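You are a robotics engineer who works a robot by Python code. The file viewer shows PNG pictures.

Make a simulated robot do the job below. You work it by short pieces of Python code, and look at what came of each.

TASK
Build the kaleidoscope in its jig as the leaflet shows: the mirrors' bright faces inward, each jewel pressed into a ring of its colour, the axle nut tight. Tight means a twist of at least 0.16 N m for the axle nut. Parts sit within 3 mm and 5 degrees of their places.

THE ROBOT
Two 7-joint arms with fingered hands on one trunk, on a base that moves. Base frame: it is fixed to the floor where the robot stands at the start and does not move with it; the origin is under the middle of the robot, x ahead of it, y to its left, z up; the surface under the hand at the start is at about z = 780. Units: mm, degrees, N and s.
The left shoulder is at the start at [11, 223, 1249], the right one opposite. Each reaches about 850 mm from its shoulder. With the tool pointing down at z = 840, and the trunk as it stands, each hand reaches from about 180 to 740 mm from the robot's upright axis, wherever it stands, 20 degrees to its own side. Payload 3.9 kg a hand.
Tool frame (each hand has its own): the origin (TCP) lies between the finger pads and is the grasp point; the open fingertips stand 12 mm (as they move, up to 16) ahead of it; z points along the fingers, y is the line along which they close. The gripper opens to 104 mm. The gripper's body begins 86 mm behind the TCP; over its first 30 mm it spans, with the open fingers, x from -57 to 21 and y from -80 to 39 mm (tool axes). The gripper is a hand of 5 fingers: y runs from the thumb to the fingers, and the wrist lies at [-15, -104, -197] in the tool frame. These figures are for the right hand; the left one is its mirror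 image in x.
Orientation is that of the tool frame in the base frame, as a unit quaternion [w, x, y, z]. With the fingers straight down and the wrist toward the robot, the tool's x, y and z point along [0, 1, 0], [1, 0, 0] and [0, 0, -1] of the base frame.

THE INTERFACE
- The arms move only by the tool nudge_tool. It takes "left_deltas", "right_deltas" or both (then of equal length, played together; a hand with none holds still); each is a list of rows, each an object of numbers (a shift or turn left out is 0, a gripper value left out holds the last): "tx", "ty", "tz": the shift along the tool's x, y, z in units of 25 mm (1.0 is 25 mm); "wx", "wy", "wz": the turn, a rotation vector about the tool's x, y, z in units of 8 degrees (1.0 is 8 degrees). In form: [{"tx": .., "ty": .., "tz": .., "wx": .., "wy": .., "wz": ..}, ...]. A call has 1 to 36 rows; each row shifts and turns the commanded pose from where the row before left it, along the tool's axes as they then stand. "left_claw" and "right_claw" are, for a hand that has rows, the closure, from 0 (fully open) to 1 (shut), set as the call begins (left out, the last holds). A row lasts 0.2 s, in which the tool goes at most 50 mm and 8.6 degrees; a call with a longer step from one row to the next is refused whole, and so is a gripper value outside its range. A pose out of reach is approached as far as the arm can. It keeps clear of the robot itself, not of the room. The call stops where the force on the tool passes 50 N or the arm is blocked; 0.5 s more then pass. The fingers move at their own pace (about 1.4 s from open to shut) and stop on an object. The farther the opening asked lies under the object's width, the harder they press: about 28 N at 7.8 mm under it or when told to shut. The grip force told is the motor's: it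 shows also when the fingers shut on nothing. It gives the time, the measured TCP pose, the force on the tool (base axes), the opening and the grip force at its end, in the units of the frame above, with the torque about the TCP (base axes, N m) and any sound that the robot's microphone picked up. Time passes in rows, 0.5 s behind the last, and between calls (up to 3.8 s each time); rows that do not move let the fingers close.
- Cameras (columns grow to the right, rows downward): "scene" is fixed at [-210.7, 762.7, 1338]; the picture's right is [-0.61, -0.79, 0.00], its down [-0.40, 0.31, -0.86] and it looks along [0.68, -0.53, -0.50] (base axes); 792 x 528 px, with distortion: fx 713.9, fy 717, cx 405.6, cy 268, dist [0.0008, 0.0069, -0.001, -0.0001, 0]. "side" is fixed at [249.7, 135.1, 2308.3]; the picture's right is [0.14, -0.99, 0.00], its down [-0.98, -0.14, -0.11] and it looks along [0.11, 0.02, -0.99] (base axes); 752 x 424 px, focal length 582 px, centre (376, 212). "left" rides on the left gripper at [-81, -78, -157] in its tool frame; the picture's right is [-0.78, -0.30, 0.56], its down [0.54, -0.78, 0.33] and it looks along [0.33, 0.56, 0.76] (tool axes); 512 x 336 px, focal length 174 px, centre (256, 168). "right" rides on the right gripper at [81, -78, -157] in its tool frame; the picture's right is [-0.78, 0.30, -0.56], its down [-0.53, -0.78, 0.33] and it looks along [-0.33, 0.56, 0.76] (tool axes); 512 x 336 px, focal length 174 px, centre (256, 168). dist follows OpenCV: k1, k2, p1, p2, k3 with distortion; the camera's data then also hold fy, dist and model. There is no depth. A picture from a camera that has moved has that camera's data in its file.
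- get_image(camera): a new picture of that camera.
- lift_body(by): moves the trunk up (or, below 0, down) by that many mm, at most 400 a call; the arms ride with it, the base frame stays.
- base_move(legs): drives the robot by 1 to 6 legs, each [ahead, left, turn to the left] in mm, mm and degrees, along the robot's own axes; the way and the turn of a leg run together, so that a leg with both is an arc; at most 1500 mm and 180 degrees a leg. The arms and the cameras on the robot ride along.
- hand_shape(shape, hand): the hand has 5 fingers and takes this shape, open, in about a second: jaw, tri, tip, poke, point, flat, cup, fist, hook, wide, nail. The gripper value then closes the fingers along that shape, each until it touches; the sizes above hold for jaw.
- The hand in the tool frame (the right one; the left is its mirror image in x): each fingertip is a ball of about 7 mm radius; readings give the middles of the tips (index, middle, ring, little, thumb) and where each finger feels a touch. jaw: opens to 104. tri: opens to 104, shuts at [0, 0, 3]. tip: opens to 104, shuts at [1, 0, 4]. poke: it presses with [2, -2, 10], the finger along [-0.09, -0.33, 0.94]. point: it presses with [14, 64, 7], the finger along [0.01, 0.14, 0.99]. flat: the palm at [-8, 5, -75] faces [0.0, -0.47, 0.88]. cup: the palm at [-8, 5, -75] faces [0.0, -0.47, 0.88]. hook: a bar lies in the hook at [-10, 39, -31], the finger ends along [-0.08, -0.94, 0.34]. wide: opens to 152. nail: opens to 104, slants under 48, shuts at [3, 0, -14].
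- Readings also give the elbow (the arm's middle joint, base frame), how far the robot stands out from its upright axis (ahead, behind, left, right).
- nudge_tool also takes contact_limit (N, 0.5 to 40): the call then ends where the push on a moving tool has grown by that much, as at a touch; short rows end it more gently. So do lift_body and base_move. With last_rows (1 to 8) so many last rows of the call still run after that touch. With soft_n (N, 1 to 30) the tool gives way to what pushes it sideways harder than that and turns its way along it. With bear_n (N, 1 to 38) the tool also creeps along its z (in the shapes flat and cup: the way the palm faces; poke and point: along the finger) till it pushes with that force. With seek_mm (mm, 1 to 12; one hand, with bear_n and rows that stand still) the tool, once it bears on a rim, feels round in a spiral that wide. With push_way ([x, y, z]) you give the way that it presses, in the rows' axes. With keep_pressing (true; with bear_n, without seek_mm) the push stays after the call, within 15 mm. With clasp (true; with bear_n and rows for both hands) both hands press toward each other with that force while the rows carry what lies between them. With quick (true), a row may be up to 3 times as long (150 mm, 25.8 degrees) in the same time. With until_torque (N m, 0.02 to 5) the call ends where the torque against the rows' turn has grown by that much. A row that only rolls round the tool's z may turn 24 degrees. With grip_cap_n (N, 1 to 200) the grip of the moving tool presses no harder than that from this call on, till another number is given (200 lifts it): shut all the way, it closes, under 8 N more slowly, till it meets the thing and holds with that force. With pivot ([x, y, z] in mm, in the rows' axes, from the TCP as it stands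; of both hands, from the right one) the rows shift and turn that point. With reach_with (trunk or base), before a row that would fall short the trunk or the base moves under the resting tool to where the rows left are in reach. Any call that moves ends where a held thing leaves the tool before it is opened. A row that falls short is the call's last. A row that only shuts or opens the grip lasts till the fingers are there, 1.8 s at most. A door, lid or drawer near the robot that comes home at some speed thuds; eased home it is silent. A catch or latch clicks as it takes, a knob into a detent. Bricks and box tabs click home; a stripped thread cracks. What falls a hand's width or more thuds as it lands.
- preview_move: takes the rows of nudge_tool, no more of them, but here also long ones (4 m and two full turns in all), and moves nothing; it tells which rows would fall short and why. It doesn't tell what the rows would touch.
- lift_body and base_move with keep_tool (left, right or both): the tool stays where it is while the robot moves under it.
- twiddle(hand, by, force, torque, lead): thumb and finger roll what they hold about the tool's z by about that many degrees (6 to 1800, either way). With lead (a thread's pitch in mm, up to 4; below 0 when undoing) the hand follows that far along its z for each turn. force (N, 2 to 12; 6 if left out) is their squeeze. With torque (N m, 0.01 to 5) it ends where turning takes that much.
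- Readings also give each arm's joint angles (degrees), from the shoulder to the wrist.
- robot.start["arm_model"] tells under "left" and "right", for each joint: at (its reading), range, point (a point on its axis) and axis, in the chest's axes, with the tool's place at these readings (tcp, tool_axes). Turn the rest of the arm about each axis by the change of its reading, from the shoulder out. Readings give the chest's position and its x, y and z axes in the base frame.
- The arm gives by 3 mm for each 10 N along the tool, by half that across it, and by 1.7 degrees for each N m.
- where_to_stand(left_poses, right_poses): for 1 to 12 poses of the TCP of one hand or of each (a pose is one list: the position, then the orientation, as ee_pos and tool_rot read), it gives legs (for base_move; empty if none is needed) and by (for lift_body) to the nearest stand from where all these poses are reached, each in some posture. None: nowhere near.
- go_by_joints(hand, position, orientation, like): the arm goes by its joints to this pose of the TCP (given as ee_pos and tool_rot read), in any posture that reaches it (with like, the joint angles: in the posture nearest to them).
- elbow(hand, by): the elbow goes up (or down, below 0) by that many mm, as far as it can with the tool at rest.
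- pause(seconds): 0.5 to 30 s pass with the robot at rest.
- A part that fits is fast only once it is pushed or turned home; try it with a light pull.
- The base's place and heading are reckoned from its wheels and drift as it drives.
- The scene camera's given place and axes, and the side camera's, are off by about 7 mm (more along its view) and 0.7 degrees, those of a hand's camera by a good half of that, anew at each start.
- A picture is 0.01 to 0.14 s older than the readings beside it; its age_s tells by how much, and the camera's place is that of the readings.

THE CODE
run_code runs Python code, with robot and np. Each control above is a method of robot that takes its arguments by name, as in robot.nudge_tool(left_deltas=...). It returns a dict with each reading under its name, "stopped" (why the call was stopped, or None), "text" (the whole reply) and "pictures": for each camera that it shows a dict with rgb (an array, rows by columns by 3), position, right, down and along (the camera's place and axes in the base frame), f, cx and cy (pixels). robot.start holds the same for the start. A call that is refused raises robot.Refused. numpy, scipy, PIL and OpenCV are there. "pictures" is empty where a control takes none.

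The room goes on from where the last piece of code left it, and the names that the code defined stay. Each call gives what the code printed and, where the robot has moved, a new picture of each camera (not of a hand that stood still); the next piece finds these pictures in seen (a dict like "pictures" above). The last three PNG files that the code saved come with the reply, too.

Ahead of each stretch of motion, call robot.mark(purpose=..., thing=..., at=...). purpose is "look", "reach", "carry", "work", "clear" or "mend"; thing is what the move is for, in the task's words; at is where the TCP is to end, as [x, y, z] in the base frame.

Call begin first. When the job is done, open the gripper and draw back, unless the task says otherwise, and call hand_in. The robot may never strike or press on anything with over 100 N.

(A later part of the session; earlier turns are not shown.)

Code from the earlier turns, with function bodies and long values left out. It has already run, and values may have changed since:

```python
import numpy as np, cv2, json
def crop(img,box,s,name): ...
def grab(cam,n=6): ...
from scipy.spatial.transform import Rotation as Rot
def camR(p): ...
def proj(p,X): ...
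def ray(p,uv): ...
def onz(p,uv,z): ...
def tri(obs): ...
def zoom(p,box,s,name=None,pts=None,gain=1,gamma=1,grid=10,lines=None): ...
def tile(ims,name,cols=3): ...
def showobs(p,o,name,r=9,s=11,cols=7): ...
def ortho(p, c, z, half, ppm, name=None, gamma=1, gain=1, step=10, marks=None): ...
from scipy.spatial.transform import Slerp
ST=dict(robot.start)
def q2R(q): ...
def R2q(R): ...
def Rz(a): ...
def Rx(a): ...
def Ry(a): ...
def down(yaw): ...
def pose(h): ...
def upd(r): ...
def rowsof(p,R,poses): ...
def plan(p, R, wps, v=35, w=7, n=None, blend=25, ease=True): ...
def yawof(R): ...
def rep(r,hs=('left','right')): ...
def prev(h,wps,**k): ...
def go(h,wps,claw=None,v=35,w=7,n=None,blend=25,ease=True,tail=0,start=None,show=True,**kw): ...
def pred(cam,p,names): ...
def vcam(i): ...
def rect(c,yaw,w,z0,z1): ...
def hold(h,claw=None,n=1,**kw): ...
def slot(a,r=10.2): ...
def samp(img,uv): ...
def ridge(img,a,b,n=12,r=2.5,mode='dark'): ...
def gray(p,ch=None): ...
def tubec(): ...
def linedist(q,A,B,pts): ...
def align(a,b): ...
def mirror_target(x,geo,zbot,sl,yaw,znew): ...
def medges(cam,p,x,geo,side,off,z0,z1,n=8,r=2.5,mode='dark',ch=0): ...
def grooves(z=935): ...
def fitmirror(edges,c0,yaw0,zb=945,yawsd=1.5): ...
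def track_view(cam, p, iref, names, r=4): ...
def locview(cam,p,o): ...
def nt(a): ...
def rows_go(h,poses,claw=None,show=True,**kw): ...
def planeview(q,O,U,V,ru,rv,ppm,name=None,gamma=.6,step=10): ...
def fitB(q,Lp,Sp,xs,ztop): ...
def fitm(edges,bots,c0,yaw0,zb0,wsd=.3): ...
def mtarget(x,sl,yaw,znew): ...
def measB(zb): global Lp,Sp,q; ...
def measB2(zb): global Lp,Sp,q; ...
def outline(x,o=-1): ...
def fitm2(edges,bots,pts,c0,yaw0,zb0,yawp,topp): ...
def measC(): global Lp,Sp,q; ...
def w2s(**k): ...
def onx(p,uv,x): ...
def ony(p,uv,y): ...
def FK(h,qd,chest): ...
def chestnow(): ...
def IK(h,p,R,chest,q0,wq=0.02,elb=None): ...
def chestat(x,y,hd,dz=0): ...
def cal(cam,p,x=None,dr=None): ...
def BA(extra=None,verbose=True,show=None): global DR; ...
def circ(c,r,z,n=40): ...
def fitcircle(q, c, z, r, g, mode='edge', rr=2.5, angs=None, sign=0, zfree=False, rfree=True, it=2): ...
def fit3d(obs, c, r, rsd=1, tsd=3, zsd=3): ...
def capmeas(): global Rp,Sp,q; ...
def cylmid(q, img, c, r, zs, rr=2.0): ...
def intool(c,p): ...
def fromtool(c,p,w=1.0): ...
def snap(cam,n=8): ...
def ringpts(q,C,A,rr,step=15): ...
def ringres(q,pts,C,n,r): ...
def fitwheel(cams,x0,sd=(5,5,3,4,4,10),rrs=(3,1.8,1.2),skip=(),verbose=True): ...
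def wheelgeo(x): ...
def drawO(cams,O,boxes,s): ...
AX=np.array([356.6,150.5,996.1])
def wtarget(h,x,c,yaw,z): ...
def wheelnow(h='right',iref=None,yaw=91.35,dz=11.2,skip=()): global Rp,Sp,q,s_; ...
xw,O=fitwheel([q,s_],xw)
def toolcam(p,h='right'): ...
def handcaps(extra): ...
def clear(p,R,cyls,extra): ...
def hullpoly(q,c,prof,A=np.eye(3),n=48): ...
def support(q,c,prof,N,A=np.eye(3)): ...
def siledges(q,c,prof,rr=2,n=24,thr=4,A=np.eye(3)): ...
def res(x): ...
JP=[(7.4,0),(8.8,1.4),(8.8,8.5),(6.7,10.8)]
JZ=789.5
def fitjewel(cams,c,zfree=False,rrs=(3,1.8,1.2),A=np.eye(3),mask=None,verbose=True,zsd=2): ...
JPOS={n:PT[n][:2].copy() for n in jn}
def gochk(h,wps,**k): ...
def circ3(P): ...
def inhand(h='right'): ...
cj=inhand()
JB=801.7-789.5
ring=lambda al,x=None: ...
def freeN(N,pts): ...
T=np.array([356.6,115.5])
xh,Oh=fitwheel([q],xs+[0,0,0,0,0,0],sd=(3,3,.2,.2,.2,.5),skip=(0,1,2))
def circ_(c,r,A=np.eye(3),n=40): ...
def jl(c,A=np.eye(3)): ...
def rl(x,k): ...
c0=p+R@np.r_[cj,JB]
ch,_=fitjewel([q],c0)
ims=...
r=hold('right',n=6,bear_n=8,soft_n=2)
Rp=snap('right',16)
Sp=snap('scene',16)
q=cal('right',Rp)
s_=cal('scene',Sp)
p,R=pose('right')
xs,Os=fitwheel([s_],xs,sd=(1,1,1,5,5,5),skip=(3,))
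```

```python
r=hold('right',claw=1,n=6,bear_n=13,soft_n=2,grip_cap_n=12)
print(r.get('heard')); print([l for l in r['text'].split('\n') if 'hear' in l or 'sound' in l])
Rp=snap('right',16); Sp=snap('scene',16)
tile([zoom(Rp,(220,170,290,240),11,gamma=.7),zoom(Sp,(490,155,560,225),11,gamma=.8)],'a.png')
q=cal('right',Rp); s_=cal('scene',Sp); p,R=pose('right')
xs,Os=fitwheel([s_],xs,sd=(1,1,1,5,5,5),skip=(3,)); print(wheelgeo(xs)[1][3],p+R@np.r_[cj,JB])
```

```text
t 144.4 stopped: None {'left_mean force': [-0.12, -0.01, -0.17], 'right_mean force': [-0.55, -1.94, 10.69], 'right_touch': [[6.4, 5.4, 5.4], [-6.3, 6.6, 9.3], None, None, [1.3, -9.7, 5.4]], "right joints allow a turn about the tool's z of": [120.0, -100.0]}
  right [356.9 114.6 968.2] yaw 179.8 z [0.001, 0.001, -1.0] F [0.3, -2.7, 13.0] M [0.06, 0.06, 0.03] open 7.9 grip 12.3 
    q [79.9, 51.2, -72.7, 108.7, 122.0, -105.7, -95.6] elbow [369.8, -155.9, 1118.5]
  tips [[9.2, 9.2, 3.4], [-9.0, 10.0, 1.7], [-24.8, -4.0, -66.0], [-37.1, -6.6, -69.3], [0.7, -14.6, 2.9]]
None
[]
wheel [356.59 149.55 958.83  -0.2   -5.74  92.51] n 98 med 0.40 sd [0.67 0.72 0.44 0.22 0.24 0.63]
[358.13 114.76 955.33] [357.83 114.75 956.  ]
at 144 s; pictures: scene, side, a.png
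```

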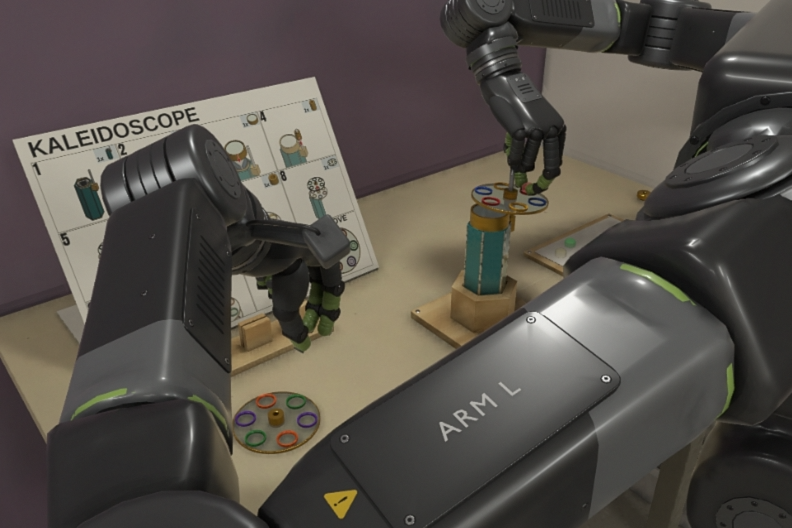

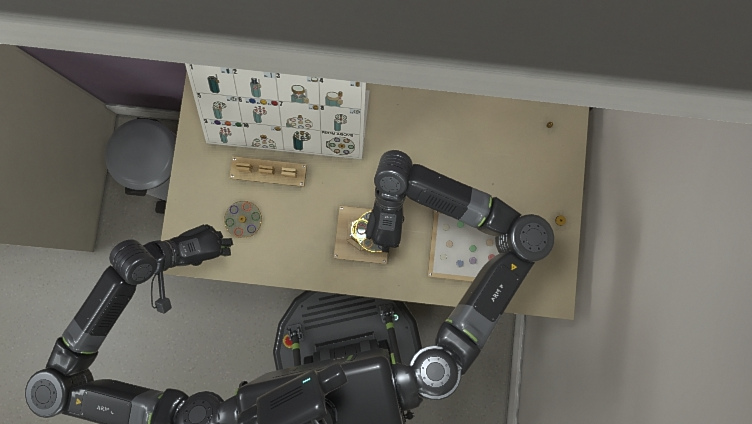

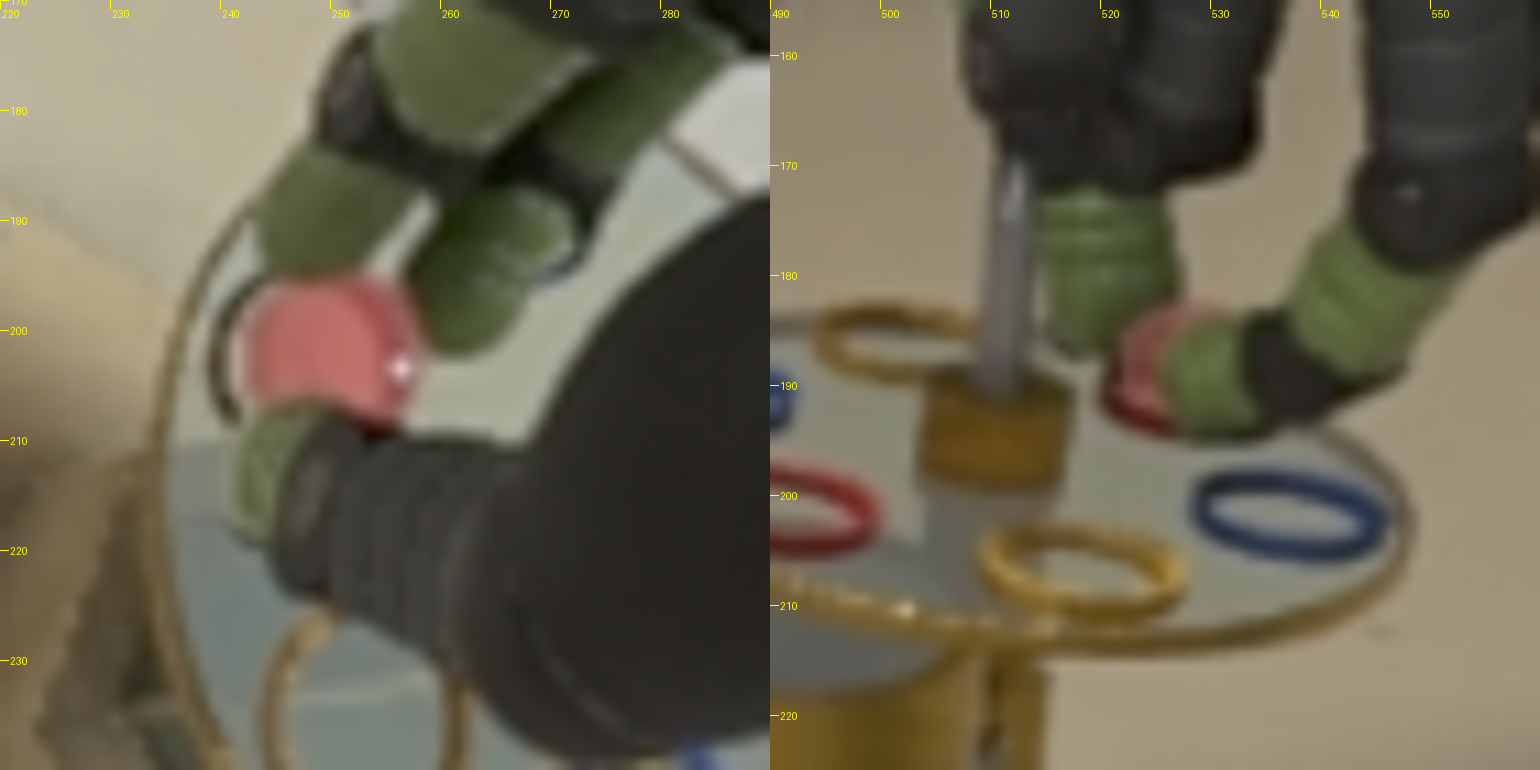

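```python
def up(h,dzs,claw=None,**kw):
    a={h+'_deltas':[{'tz':-d/25} for d in dzs]}
    if claw is not None: a[h+'_claw']=float(claw)
    r=upd(robot.nudge_tool(**a,**kw)); print(' t',r['t'],r['stopped'],pose(h)[0],'F',r[h+'_wrist_force'],'open',r[h+'_opening'],'touch',r.get(h+'_touch'),'heard',r.get('heard')); return r
up('right',[4.2])
up('right',[0,2,6,8],claw=.86)
Rp=snap('right',16); Sp=snap('scene',16)
tile([zoom(Rp,(220,170,290,240),11,gamma=.7),zoom(Sp,(490,155,560,225),11,gamma=.8)],'a.png')
q=cal('right',Rp); s_=cal('scene',Sp); p,R=pose('right')
xs,Os=fitwheel([s_],xs,sd=(1,1,1,5,5,5),skip=(3,)); print(wheelgeo(xs)[1][3],ST['right_fingertips'])
```

```text
t 144.9 None [357.7 115.9 968.6] F [-0.2, -0.6, 5.3] open 7.2 touch [[6.5, 5.6, 4.7], [-7.4, 7.0, 8.8], None, None, [-0.2, -8.8, 6.5]] heard None
 t 147.3 None [357.9 115.5 982.4] F [-0.4, 0.9, -0.1] open 12.7 touch None heard None
wheel [356.91 150.25 958.09  -0.04   0.16  90.93] n 111 med 0.50 sd [0.9  0.95 0.6  0.22 0.2  0.41]
[357.48 115.26 958.19] [[8.9, 14.2, 5.0], [-9.0, 13.3, 2.7], [-25.2, -7.4, -57.3], [-37.1, -7.5, -66.2], [0.1, -15.0, 3.1]]
at 147 s; pictures: scene, right, side, a.png
```

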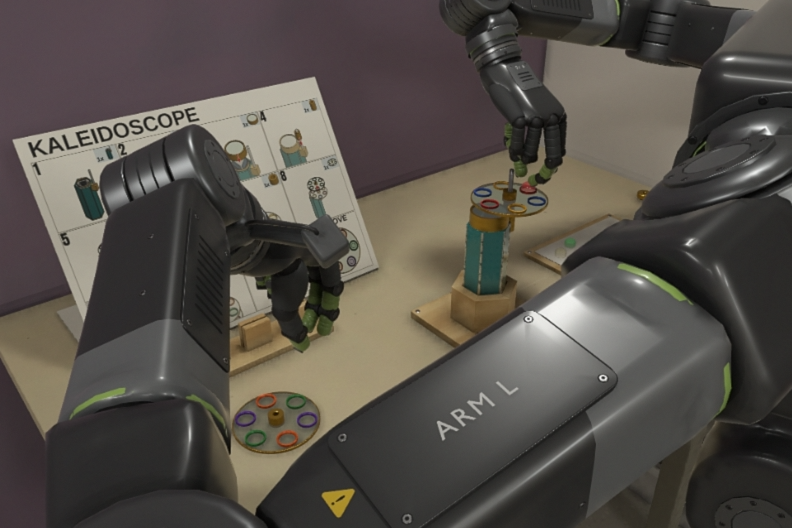

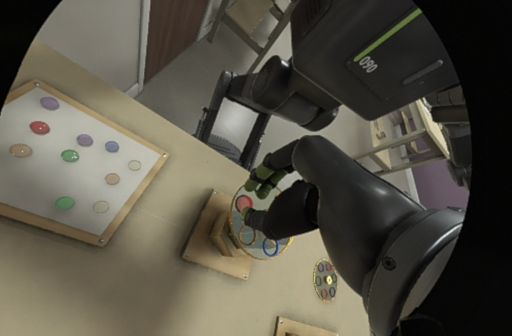

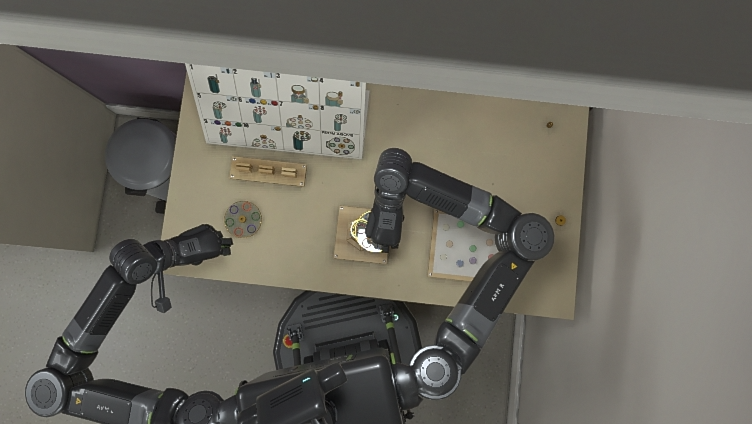

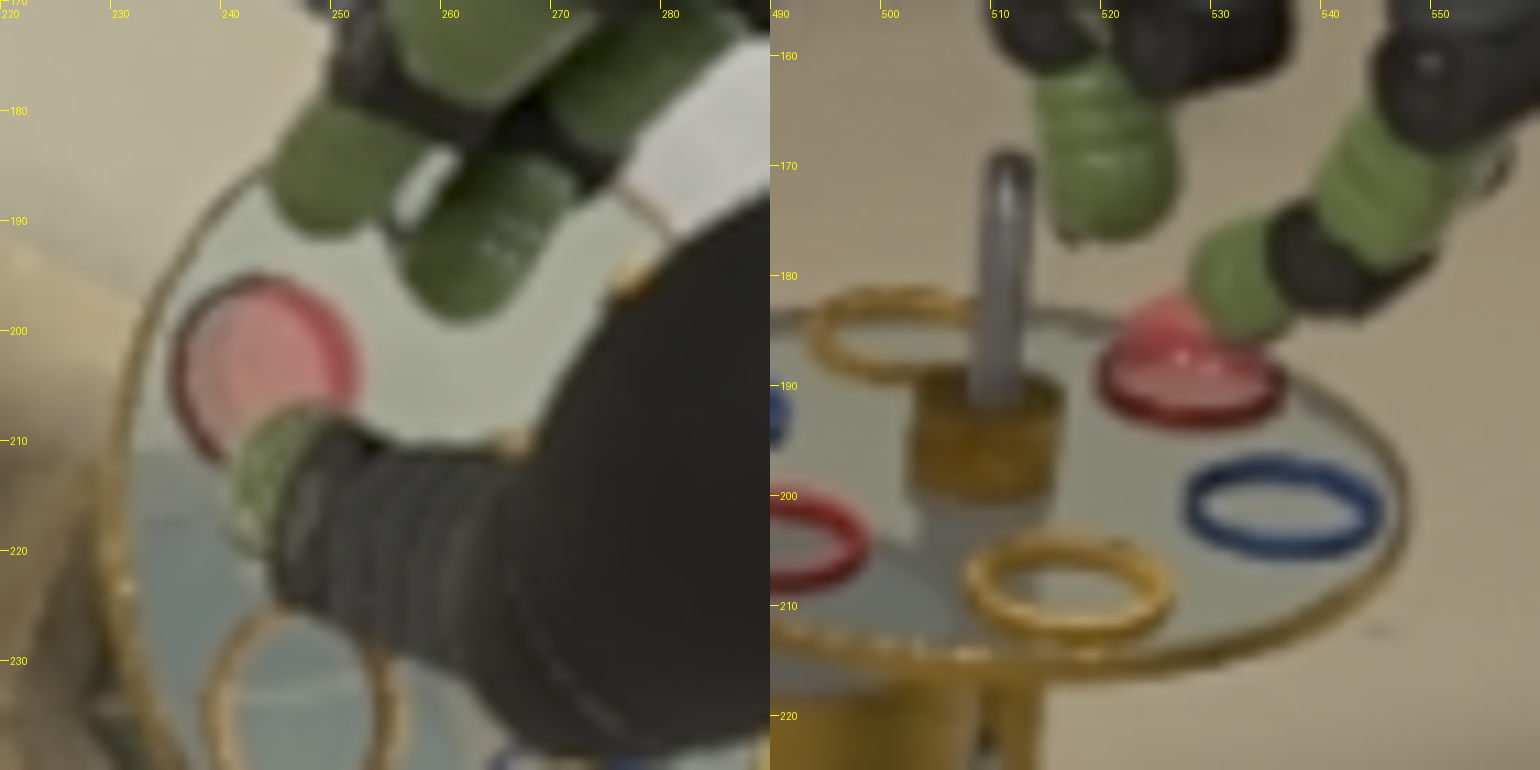

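```python
xh,Oh=fitwheel([q],xs,sd=(3,3,.2,.2,.2,.5),skip=(0,1,2)); rc=wheelgeo(xh)[1][3]; print('ring in tool',R.T@(rc-p))
cc,O=fitjewel([q,s_],np.r_[wheelgeo(xs)[1][3][:2],956.8],zfree=True)
r=hold('right',claw=1,n=1,grip_cap_n=12)
r=hold('right',n=9,bear_n=12)
print(r.get('heard'),r['right_touch'])
Rp=snap('right',16); Sp=snap('scene',16)
tile([zoom(Rp,(220,170,290,240),11,gamma=.7),zoom(Sp,(490,155,560,225),11,gamma=.8)],'a.png')
```

```text
wheel [357.48 151.31 958.1   -0.01  -0.62  90.67] n 56 med 0.36 sd [0.12 0.21 0.19 0.2  0.54 0.27]
ring in tool [-0.81  0.08 24.68]
jewel [357.35 114.28 954.89] n [14, 14] med 0.86
t 148.5 stopped: None {'left_mean force': [-0.33, 0.01, 0.09], 'right_mean force': [0.06, 0.39, -0.03], "right joints allow a turn about the tool's z of": [120.0, -100.0]}
  right [357.7 115.1 982.4] yaw 179.7 z [-0.0, -0.003, -1.0] F [-0.6, 0.8, -0.2] M [-0.03, 0.0, 0.0] open 0.0 grip 12.0 
    q [81.3, 51.0, -71.6, 108.7, 123.7, -107.1, -94.0] elbow [369.5, -155.2, 1123.1]
  tips [[8.1, -0.1, 3.0], [-8.9, 3.2, 3.2], [-25.2, -7.4, -57.3], [-36.0, -8.1, -65.6], [-1.3, -5.2, 3.6]]
t 150.6 stopped: None {'left_mean force': [-0.13, -0.08, -0.03], 'right_mean force': [0.65, -1.82, 8.16], 'right_touch': [None, [-4.6, -1.0, 7.4], None, None, [0.1, -3.9, 6.8]], "right joints allow a turn about the tool's z of": [120.0, -100.0], 'heard': 'snap'}
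  right [355.7 113.7 973.6] yaw 179.7 z [0.004, 0.001, -1.0] F [-0.1, -1.3, 11.2] M [0.02, -0.04, -0.06] open 0.0 grip 5.1 
    q [80.2, 51.2, -71.7, 108.9, 122.6, -106.5, -94.6] elbow [370.8, -157.0, 1119.7]
  tips [[9.4, -0.1, 3.3], [-9.3, 2.5, 3.0], [-25.2, -7.0, -60.0], [-36.0, -6.9, -65.9], [-0.7, -5.0, 3.6]]
snap [None, [-4.6, -1.0, 7.4], None, None, [0.1, -3.9, 6.8]]
at 151 s; pictures: scene, right, side, a.png
```

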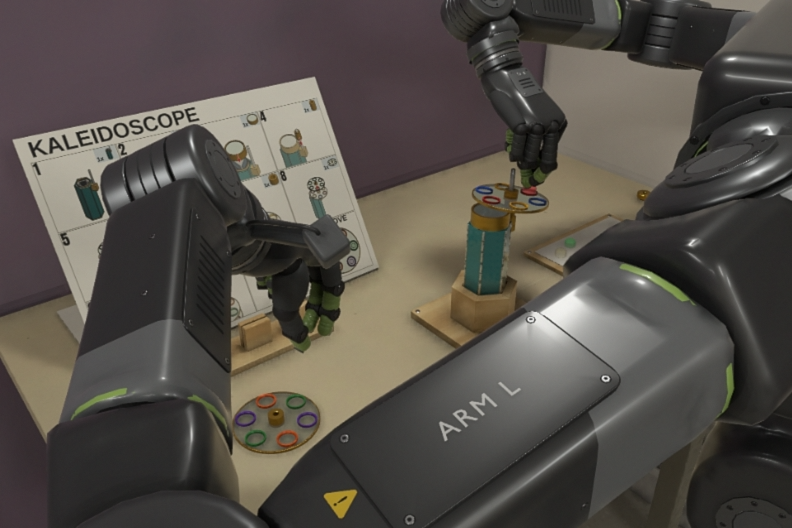

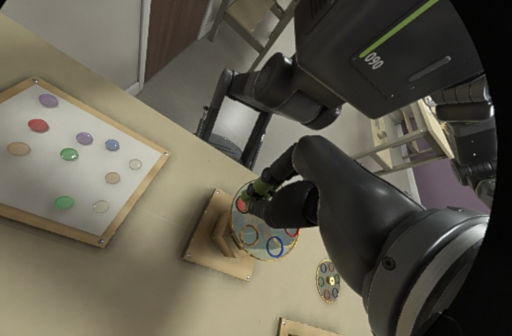

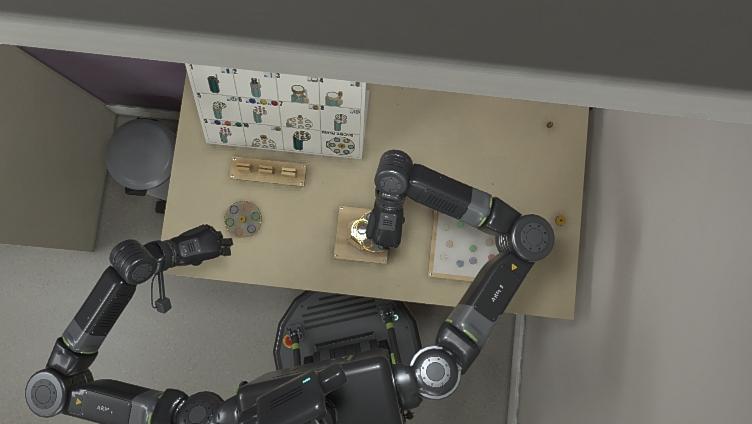

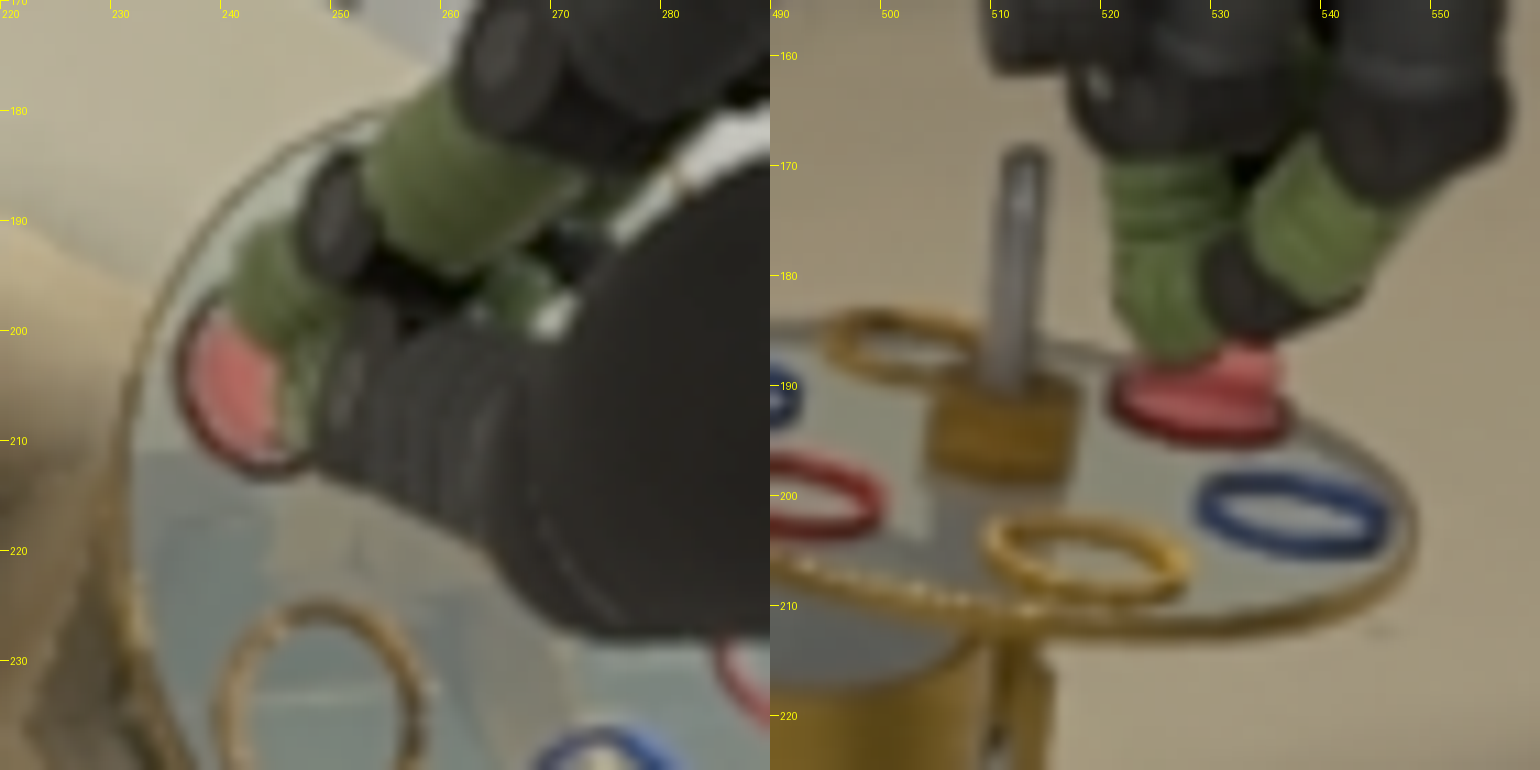

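```python
DONE={'R1'}
def clr_ring(al,psi,filled,extra=3,zt=969,dz=0):
    c=AX[:2]+35*nt(al)[0][:2]
    cyl=[(np.r_[AX[:2]],3,996.1),(np.r_[AX[:2]],9,966.7+dz)]+[(AX[:2]+35*nt(a)[0][:2],8.8,966.5+dz) for a in filled]
    return clear(np.r_[c,zt+dz],down(psi),cyl,extra)
def clr_pick(n,psi,extra=9):
    return clear(np.r_[JPOS[n],801],down(psi),[(v,8.8,800.3) for k,v in JPOS.items() if k!=n and k not in DONE],extra)
psis=range(50,171,10); print('psi   ',list(psis))
for al,filled in [(211,[271]),(331,[271]),(151,[271,211]),(151,[271]),(91,[151]),(91,[]),(31,[91,331]),(31,[91]),(31,[331]),(31,[]),(331,[271,31]),(211,[271,151]),(91,[31,151]),(91,[31]),(151,[91,211]),(151,[91])]:
    print(al,filled,[round(clr_ring(al,p_,filled),1) for p_ in psis])
for n in ['R2','B1','B2','Y1','Y2']: print(n,[round(clr_pick(n,p_),1) for p_ in psis])
```

```text
psi    [50, 60, 70, 80, 90, 100, 110, 120, 130, 140, 150, 160, 170]
211 [271] [np.float64(-8.5), np.float64(-3.3), np.float64(-1.4), np.float64(0.4), np.float64(-0.9), np.float64(-0.6), np.float64(2.5), np.float64(5.2), np.float64(2.8), np.float64(1.3), np.float64(0.6), np.float64(1.1), np.float64(2.5)]
331 [271] [np.float64(2.5), np.float64(4.8), np.float64(7.5), np.float64(8.5), np.float64(5.6), np.float64(3.1), np.float64(1.0), np.float64(-3.3), np.float64(-5.1), np.float64(-2.6), np.float64(-1.7), np.float64(-7.7), np.float64(-8.5)]
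151 [271, 211] [np.float64(2.5), np.float64(5.2), np.float64(2.8), np.float64(1.3), np.float64(0.6), np.float64(1.1), np.float64(2.5), np.float64(4.8), np.float64(1.6), np.float64(-2.5), np.float64(-5.1), np.float64(-4.2), np.float64(-0.6)]
151 [271] [np.float64(2.5), np.float64(6.2), np.float64(9.5), np.float64(12.5), np.float64(13.8), np.float64(10.7), np.float64(7.8), np.float64(4.9), np.float64(1.6), np.float64(-2.5), np.float64(-5.1), np.float64(-4.2), np.float64(-0.6)]
91 [151] [np.float64(2.5), np.float64(4.8), np.float64(1.6), np.float64(-2.5), np.float64(-5.1), np.float64(-4.2), np.float64(-0.6), np.float64(4.0), np.float64(7.3), np.float64(8.7), np.float64(5.9), np.float64(3.3), np.float64(1.4)]
91 [] [np.float64(7.8), np.float64(4.9), np.float64(1.6), np.float64(-2.5), np.float64(-5.1), np.float64(-4.2), np.float64(-0.6), np.float64(4.0), np.float64(7.3), np.float64(10.2), np.float64(13.2), np.float64(16.2), np.float64(17.2)]
31 [91, 331] [np.float64(-0.6), np.float64(4.0), np.float64(2.8), np.float64(1.3), np.float64(0.6), np.float64(1.1), np.float64(1.4), np.float64(0.4), np.float64(0.6), np.float64(1.9), np.float64(-0.8), np.float64(-2.3), np.float64(-3.2)]
31 [91] [np.float64(-0.6), np.float64(4.0), np.float64(7.3), np.float64(8.7), np.float64(5.9), np.float64(3.3), np.float64(1.4), np.float64(0.4), np.float64(0.6), np.float64(1.9), np.float64(-0.8), np.float64(-2.3), np.float64(-3.2)]
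31 [331] [np.float64(-0.6), np.float64(4.0), np.float64(2.8), np.float64(1.3), np.float64(0.6), np.float64(1.1), np.float64(2.5), np.float64(4.8), np.float64(7.5), np.float64(8.5), np.float64(5.6), np.float64(3.1), np.float64(1.0)]
31 [] [np.float64(-0.6), np.float64(4.0), np.float64(7.3), np.float64(10.2), np.float64(13.2), np.float64(16.2), np.float64(17.2), np.float64(14.3), np.float64(11.4), np.float64(8.5), np.float64(5.6), np.float64(3.1), np.float64(1.0)]
331 [271, 31] [np.float64(1.4), np.float64(0.4), np.float64(0.6), np.float64(1.9), np.float64(-0.8), np.float64(-2.3), np.float64(-3.2), np.float64(-3.3), np.float64(-5.1), np.float64(-2.6), np.float64(-1.7), np.float64(-7.7), np.float64(-8.5)]
211 [271, 151] [np.float64(-8.5), np.float64(-3.3), np.float64(-1.4), np.float64(0.4), np.float64(-0.9), np.float64(-2.3), np.float64(-3.2), np.float64(-3.0), np.float64(-1.2), np.float64(1.3), np.float64(0.6), np.float64(1.1), np.float64(2.5)]
91 [31, 151] [np.float64(2.5), np.float64(4.8), np.float64(1.6), np.float64(-2.5), np.float64(-5.1), np.float64(-4.2), np.float64(-0.6), np.float64(4.0), np.float64(2.8), np.float64(1.3), np.float64(0.6), np.float64(1.1), np.float64(1.4)]
91 [31] [np.float64(7.8), np.float64(4.9), np.float64(1.6), np.float64(-2.5), np.float64(-5.1), np.float64(-4.2), np.float64(-0.6), np.float64(4.0), np.float64(2.8), np.float64(1.3), np.float64(0.6), np.float64(1.1), np.float64(2.5)]
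151 [91, 211] [np.float64(-3.2), np.float64(-3.0), np.float64(-1.2), np.float64(1.3), np.float64(0.6), np.float64(1.1), np.float64(2.5), np.float64(4.8), np.float64(1.6), np.float64(-2.5), np.float64(-5.1), np.float64(-4.2), np.float64(-0.6)]
151 [91] [np.float64(-3.2), np.float64(-3.0), np.float64(-1.2), np.float64(1.9), np.float64(5.2), np.float64(8.1), np.float64(7.8), np.float64(4.9), np.float64(1.6), np.float64(-2.5), np.float64(-5.1), np.float64(-4.2), np.float64(-0.6)]
R2 [np.float64(-1.7), np.float64(3.1), np.float64(7.6), np.float64(5.2), np.float64(4.4), np.float64(6.1), np.float64(2.6), np.float64(0.7), np.float64(1.3), np.float64(4.4), np.float64(9.0), np.float64(7.2), np.float64(3.5)]
B1 [np.float64(13.1), np.float64(9.2), np.float64(5.2), np.float64(1.3), np.float64(-2.0), np.float64(-3.9), np.float64(-3.8), np.float64(-1.8), np.float64(-5.0), np.float64(-6.6), np.float64(-6.7), np.float64(-4.2), np.float64(0.2)]
B2 [np.float64(4.6), np.float64(4.4), np.float64(3.7), np.float64(-0.5), np.float64(-2.6), np.float64(-4.7), np.float64(-5.7), np.float64(-4.7), np.float64(-1.9), np.float64(1.8), np.float64(5.8), np.float64(9.9), np.float64(13.9)]
Y1 [np.float64(10.8), np.float64(12.6), np.float64(8.4), np.float64(4.5), np.float64(1.1), np.float64(-1.2), np.float64(-2.0), np.float64(-0.8), np.float64(1.8), np.float64(5.3), np.float64(9.2), np.float64(6.0), np.float64(4.0)]
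Y2 [np.float64(9.7), np.float64(6.8), np.float64(5.0), np.float64(4.8), np.float64(6.1), np.float64(8.7), np.float64(12.2), np.float64(8.7), np.float64(4.7), np.float64(1.0), np.float64(-1.8), np.float64(-3.2), np.float64(-2.6)]
at 151 s; pictures: none, as the robot has not moved
```

```python
def camgap(h='right'):
    p,R=pose(h); c=p+R@[81,-78,-157]; w=p+R@[-15,-104,-197]; e=np.array(ST[h+'_elbow']); d=(e-w)/np.linalg.norm(e-w); v=c-w
    return np.linalg.norm(v-d*(v@d))
print('camera to forearm axis now',camgap())
CJ=np.array([0.1,-0.9])
def tojewel(n,psi,name,zh=818,out=(0,-12)):
    p,R=pose('right'); Rg=down(psi); tg=np.r_[JPOS[n],0]-Rg@np.r_[CJ,0]; tg[2]=zh
    robot.mark(purpose='reach',thing=name,at=[tg[0],tg[1],801])
    Rm=Slerp([0,1],Rot.from_matrix([R,Rg]))(.4).as_matrix()
    zt=max(p[2]+22,0)
    wps=[(np.r_[p[:2],zt],R),(np.r_[p[0]*.6+tg[0]*.4,35,zt+2],Rm),(tg+[0,6,45],Rg),(tg,Rg)]
    return wps
wps=tojewel('B2',145,'blue jewel')
r=gochk('right',wps,claw=.81,v=34,w=6.5)
print('camgap',camgap())
def lookjewel(n):
    global Rp,Sp
    Rp=snap('right',16); Sp=snap('scene',12); q=cal('right',Rp); p,R=pose('right')
    c,O=fitjewel([q],np.r_[JPOS[n],JZ]); print('map',JPOS[n],'in tool',R.T@(c-p),'map in tool',R.T@(np.r_[JPOS[n],JZ]-p))
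    tile([zoom(Rp,(150,120,330,280),4.8,gamma=.7,pts=np.r_[O[0][2],proj(q,[np.r_[v,796] for k,v in JPOS.items() if k not in DONE])]),zoom(Sp,(465,155,560,235),9.5,gamma=.8)],'a.png'); return c
c=lookjewel('B2')
```

```text
camera to forearm axis now 23.017463825649706
rows 12 err [ 2.26  2.15 -3.9 ] rot err [ 0.   -0.26  0.44]
t 154.1 stopped: None {"right joints allow a turn about the tool's z of": [80.0, -110.0]}
  right [317.1 -72.6 814.1] yaw 145.4 z [0.004, 0.0, -1.0] F [-0.4, -0.1, -0.3] M [0.02, 0.03, 0.0] open 18.9 grip 0.1 
    q [54.0, 89.8, -80.2, 113.6, 115.5, -74.0, -112.9] elbow [211.9, -301.9, 1151.6]
camgap 81.64082948816908
jewel [317.65 -75.06 789.5 ] n [19] med 0.52
map [315.52 -75.35] in tool [ 1.78 -1.76 24.6 ] map in tool [ 3.22 -0.17 24.59]
at 154 s; pictures: scene, right, side, a.png
```

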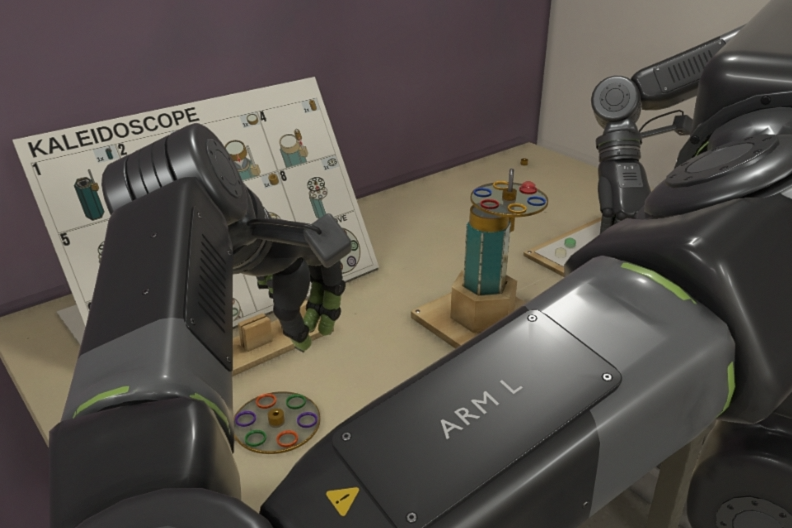

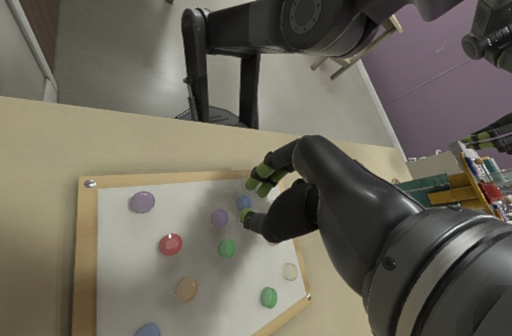

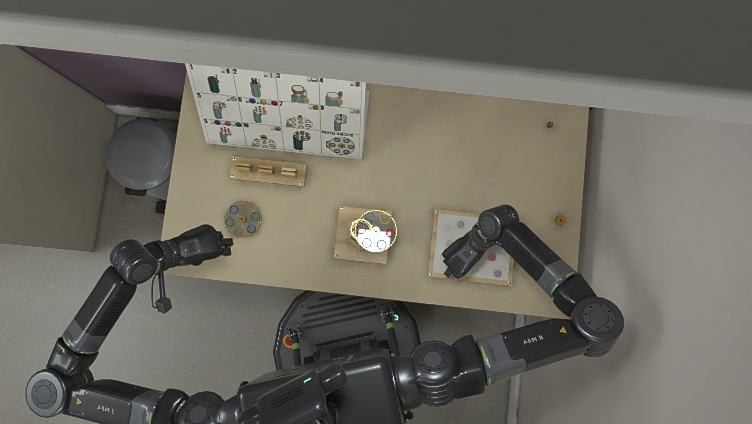

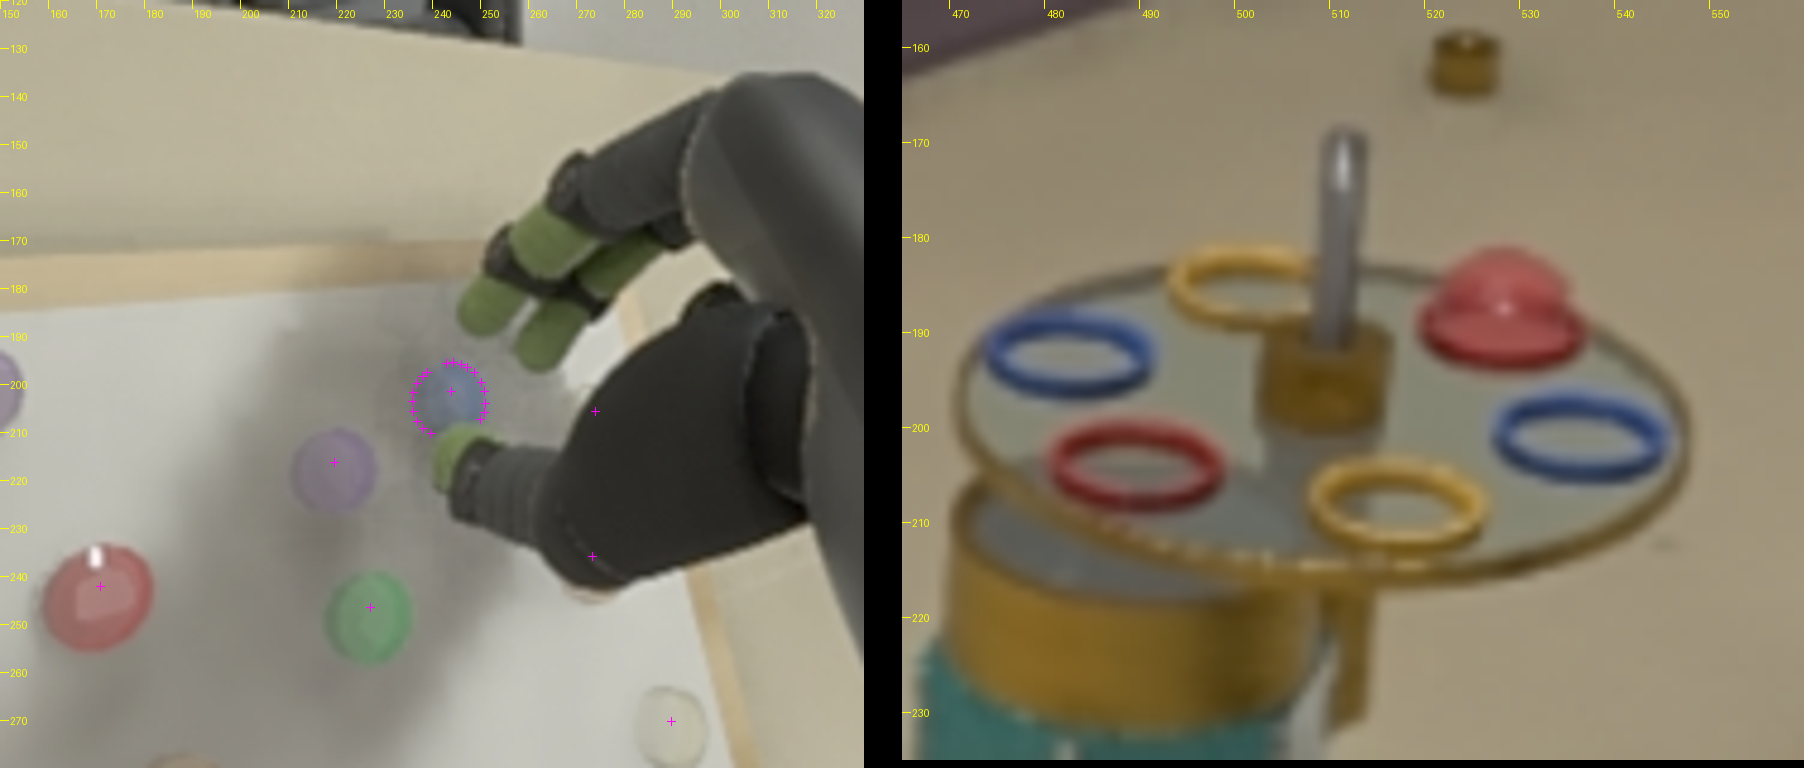

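```python
def pick(n,c,zt=800.8):
    global cj,JB
    p,R=pose('right'); Rg=down(yawof(R)); T=c[:2]-(Rg@np.r_[CJ,0])[:2]
    zs=np.linspace(p[2],zt,5)[1:]
    r=rows_go('right',[(np.r_[T,z],Rg) for z in zs],show=False,contact_limit=4); print(r['t'],r['stopped'],pose('right')[0],'want',T,'F',r['right_wrist_force'])
    r=hold('right',1.0,grip_cap_n=7)
    JB=pose('right')[0][2]-JZ; cj=inhand(); print('JB',JB)
    Rp=snap('right',16); q=cal('right',Rp); p,R=pose('right')
    c,O=fitjewel([q],np.r_[(p+R@np.r_[cj,0])[:2],JZ]); print('in tool',R.T@(c-p))
    zoom(Rp,(220,165,290,235),10,'a.png',gamma=.7,pts=O[0][2])
    DONE.add(n); return r
r=pick('B2',c)
```

```text
155.7 stopped in row 4 (right hand): the force on the tool changed by as much as was asked; the commanded pose now lies on the row's line, as far along as the tool got [316.7 -75.6 801.6] want [316.96 -74.47] F [-0.3, 0.5, -0.2]
t 156.9 stopped: None {'left_mean force': [0.17, -0.11, -0.21], 'right_mean force': [0.3, 0.33, 0.27], 'right_touch': [[5.0, 8.0, 4.1], [-6.2, 7.8, 4.2], None, None, [-0.8, -8.0, 3.8]], "right joints allow a turn about the tool's z of": [130.0, -110.0]}
  right [316.7 -75.6 801.7] yaw 145.4 z [-0.001, -0.007, -1.0] F [0.4, 0.6, -0.2] M [-0.01, 0.01, 0.0] open 9.3 grip 7.3 
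    q [52.9, 88.7, -80.9, 112.2, 114.8, -73.1, -113.6] elbow [216.4, -305.3, 1145.0]
  tips [[10.0, 10.7, 3.5], [-8.9, 12.4, 4.3], [-25.0, -7.9, -59.4], [-36.5, -8.6, -66.3], [-0.3, -12.4, 3.5]]
tips circle [-0.36  1.47] 13.871641279715641
JB 12.200000000000045
jewel [317.68 -75.18 789.5 ] n [17] med 0.37
in tool [-0.97 -0.53 12.2 ]
at 157 s; pictures: scene, right, side, a.png
```

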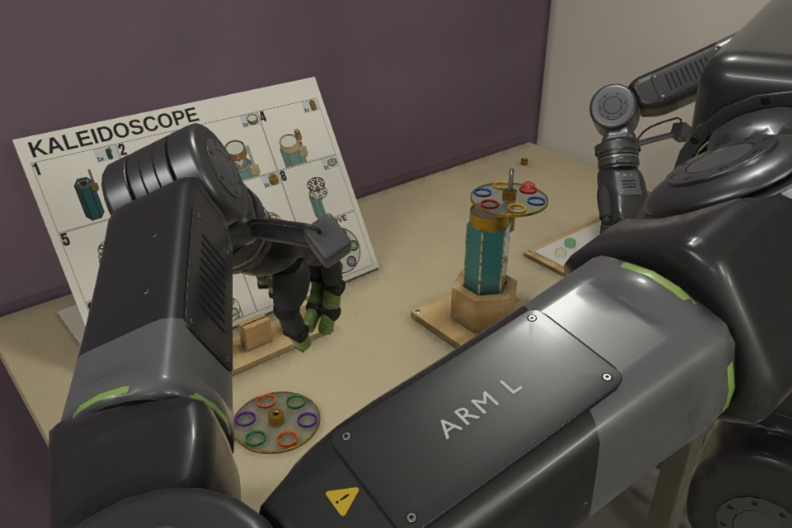

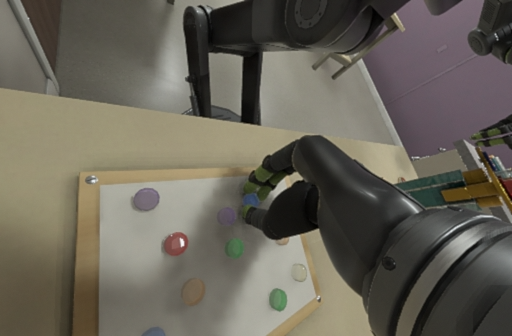

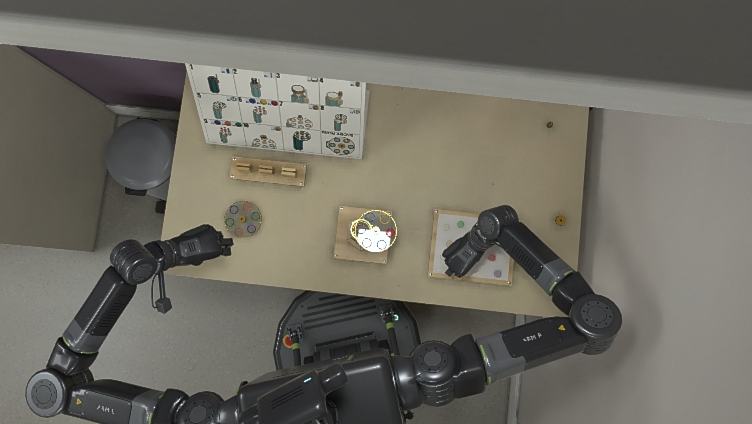

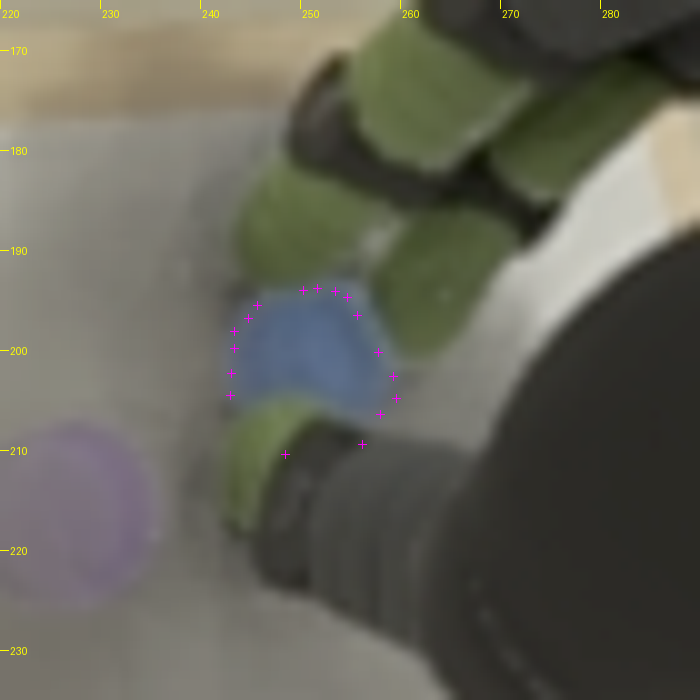

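```python
ZR=958.4
def wheelscene(skip=()):
    global xw
    Sp=snap('scene',16); xs,Os=fitwheel([cal('scene',Sp)],xw*[1,1,1,0,0,1],sd=(.5,.5,.2,2,2,8),skip=skip); return xs
def carry(k,psi,name,zh=None,via=None):
    global KK
    KK=k; p,R=pose('right'); Rt=down(psi); rc=wheelgeo(xw)[1][k]; tg=rc-Rt@np.r_[cj,0]; tg[2]=ZR+1.6+JB+6 if zh is None else zh
    robot.mark(purpose='carry',thing=name,at=[tg[0],tg[1],tg[2]-8])
    Rm=Slerp([0,1],Rot.from_matrix([R,Rt]))(.85).as_matrix()
    wps=[(p+[0,0,45],R)]+(via(tg,Rt,Rm) if via else [(np.r_[tg[0],50,tg[2]+16],Rm),(tg+[0,-6,13],Rt)])+[(tg,Rt)]
    return wps
def lookring(k,skipH=(),skipS=()):
    global Rp,Sp,xs,xh
    Rp=snap('right',16); Sp=snap('scene',16); q=cal('right',Rp); s_=cal('scene',Sp); p,R=pose('right')
    xs,Os=fitwheel([s_],xw,sd=(1,1,.3,3,3,5),skip=skipS)
    xh,Oh=fitwheel([q],xs,sd=(3,3,.3,.3,.3,.5),skip=skipH)
    c0=p+R@np.r_[cj,JB]; ch,Oj=fitjewel([q],c0); 
    rs,rh=wheelgeo(xs)[1][k],wheelgeo(xh)[1][k]
    print('ring in tool: scene+kin',R.T@(rs-p),'hand',R.T@(rh-p),' jewel in tool: tips',cj,'hand',R.T@(ch-p))
    u=proj(s_,[rs])[0]
    a=zoom(Rp,(215,165,295,245),9.5,gamma=.7,pts=np.concatenate([o[2] for o in Oh]+[Oj[0][2]])); b=zoom(Sp,(465,150,560,230),9.5,gamma=.8,lines=[proj(s_,L) for L in jl(c0)[1:3]])
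    tile([a,b],'a.png'); return R.T@(rh-p)
xw=wheelscene(skip=(3,)); cj=np.array([-.3,.5])
r=gochk('right',carry(2,120,'blue jewel'),v=32,w=6.5); print(r['right_touch']); inhand(); print(camgap())
d=lookring(2)
```

```text
wheel [356.6  151.02 958.34  -0.1   -0.07  91.06] n 103 med 0.49 sd [0.3  0.31 0.18 0.21 0.22 0.45]
rows 13 err [2.2  0.32 2.4 ] rot err [0.33 0.09 0.13]
t 160.6 stopped: None {'right_touch': [[5.0, 8.1, 4.1], [-6.1, 7.9, 3.7], None, None, [0.2, -7.7, 3.8]], "right joints allow a turn about the tool's z of": [40.0, -170.0]}
  right [328.8 132.7 980.6] yaw 120.1 z [-0.002, 0.006, -1.0] F [0.3, 0.6, 0.5] M [0.04, -0.01, -0.01] open 8.7 grip 7.0 
    q [72.4, 68.8, -63.5, 127.6, 114.4, -73.0, -44.8] elbow [305.9, -236.8, 1123.0]
[[5.0, 8.1, 4.1], [-6.1, 7.9, 3.7], None, None, [0.2, -7.7, 3.8]]
tips circle [-0.36  1.47] 13.871641279715641
89.5111939390063
wheel [356.71 150.78 958.35   0.12   0.05  91.1 ] n 109 med 0.44 sd [0.4  0.42 0.25 0.19 0.2  0.31]
wheel [358.34 151.36 958.35   0.24   0.04  90.87] n 54 med 0.29 sd [0.16 0.19 0.26 0.27 0.28 0.24]
jewel [329.49 132.26 968.4 ] n [20] med 0.71
ring in tool: scene+kin [ 1.81  0.91 22.18] hand [ 0.12  0.73 22.12]  jewel in tool: tips [-0.3  0.5] hand [-0.35 -0.8  12.19]
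at 161 s; pictures: scene, right, side, a.png
```

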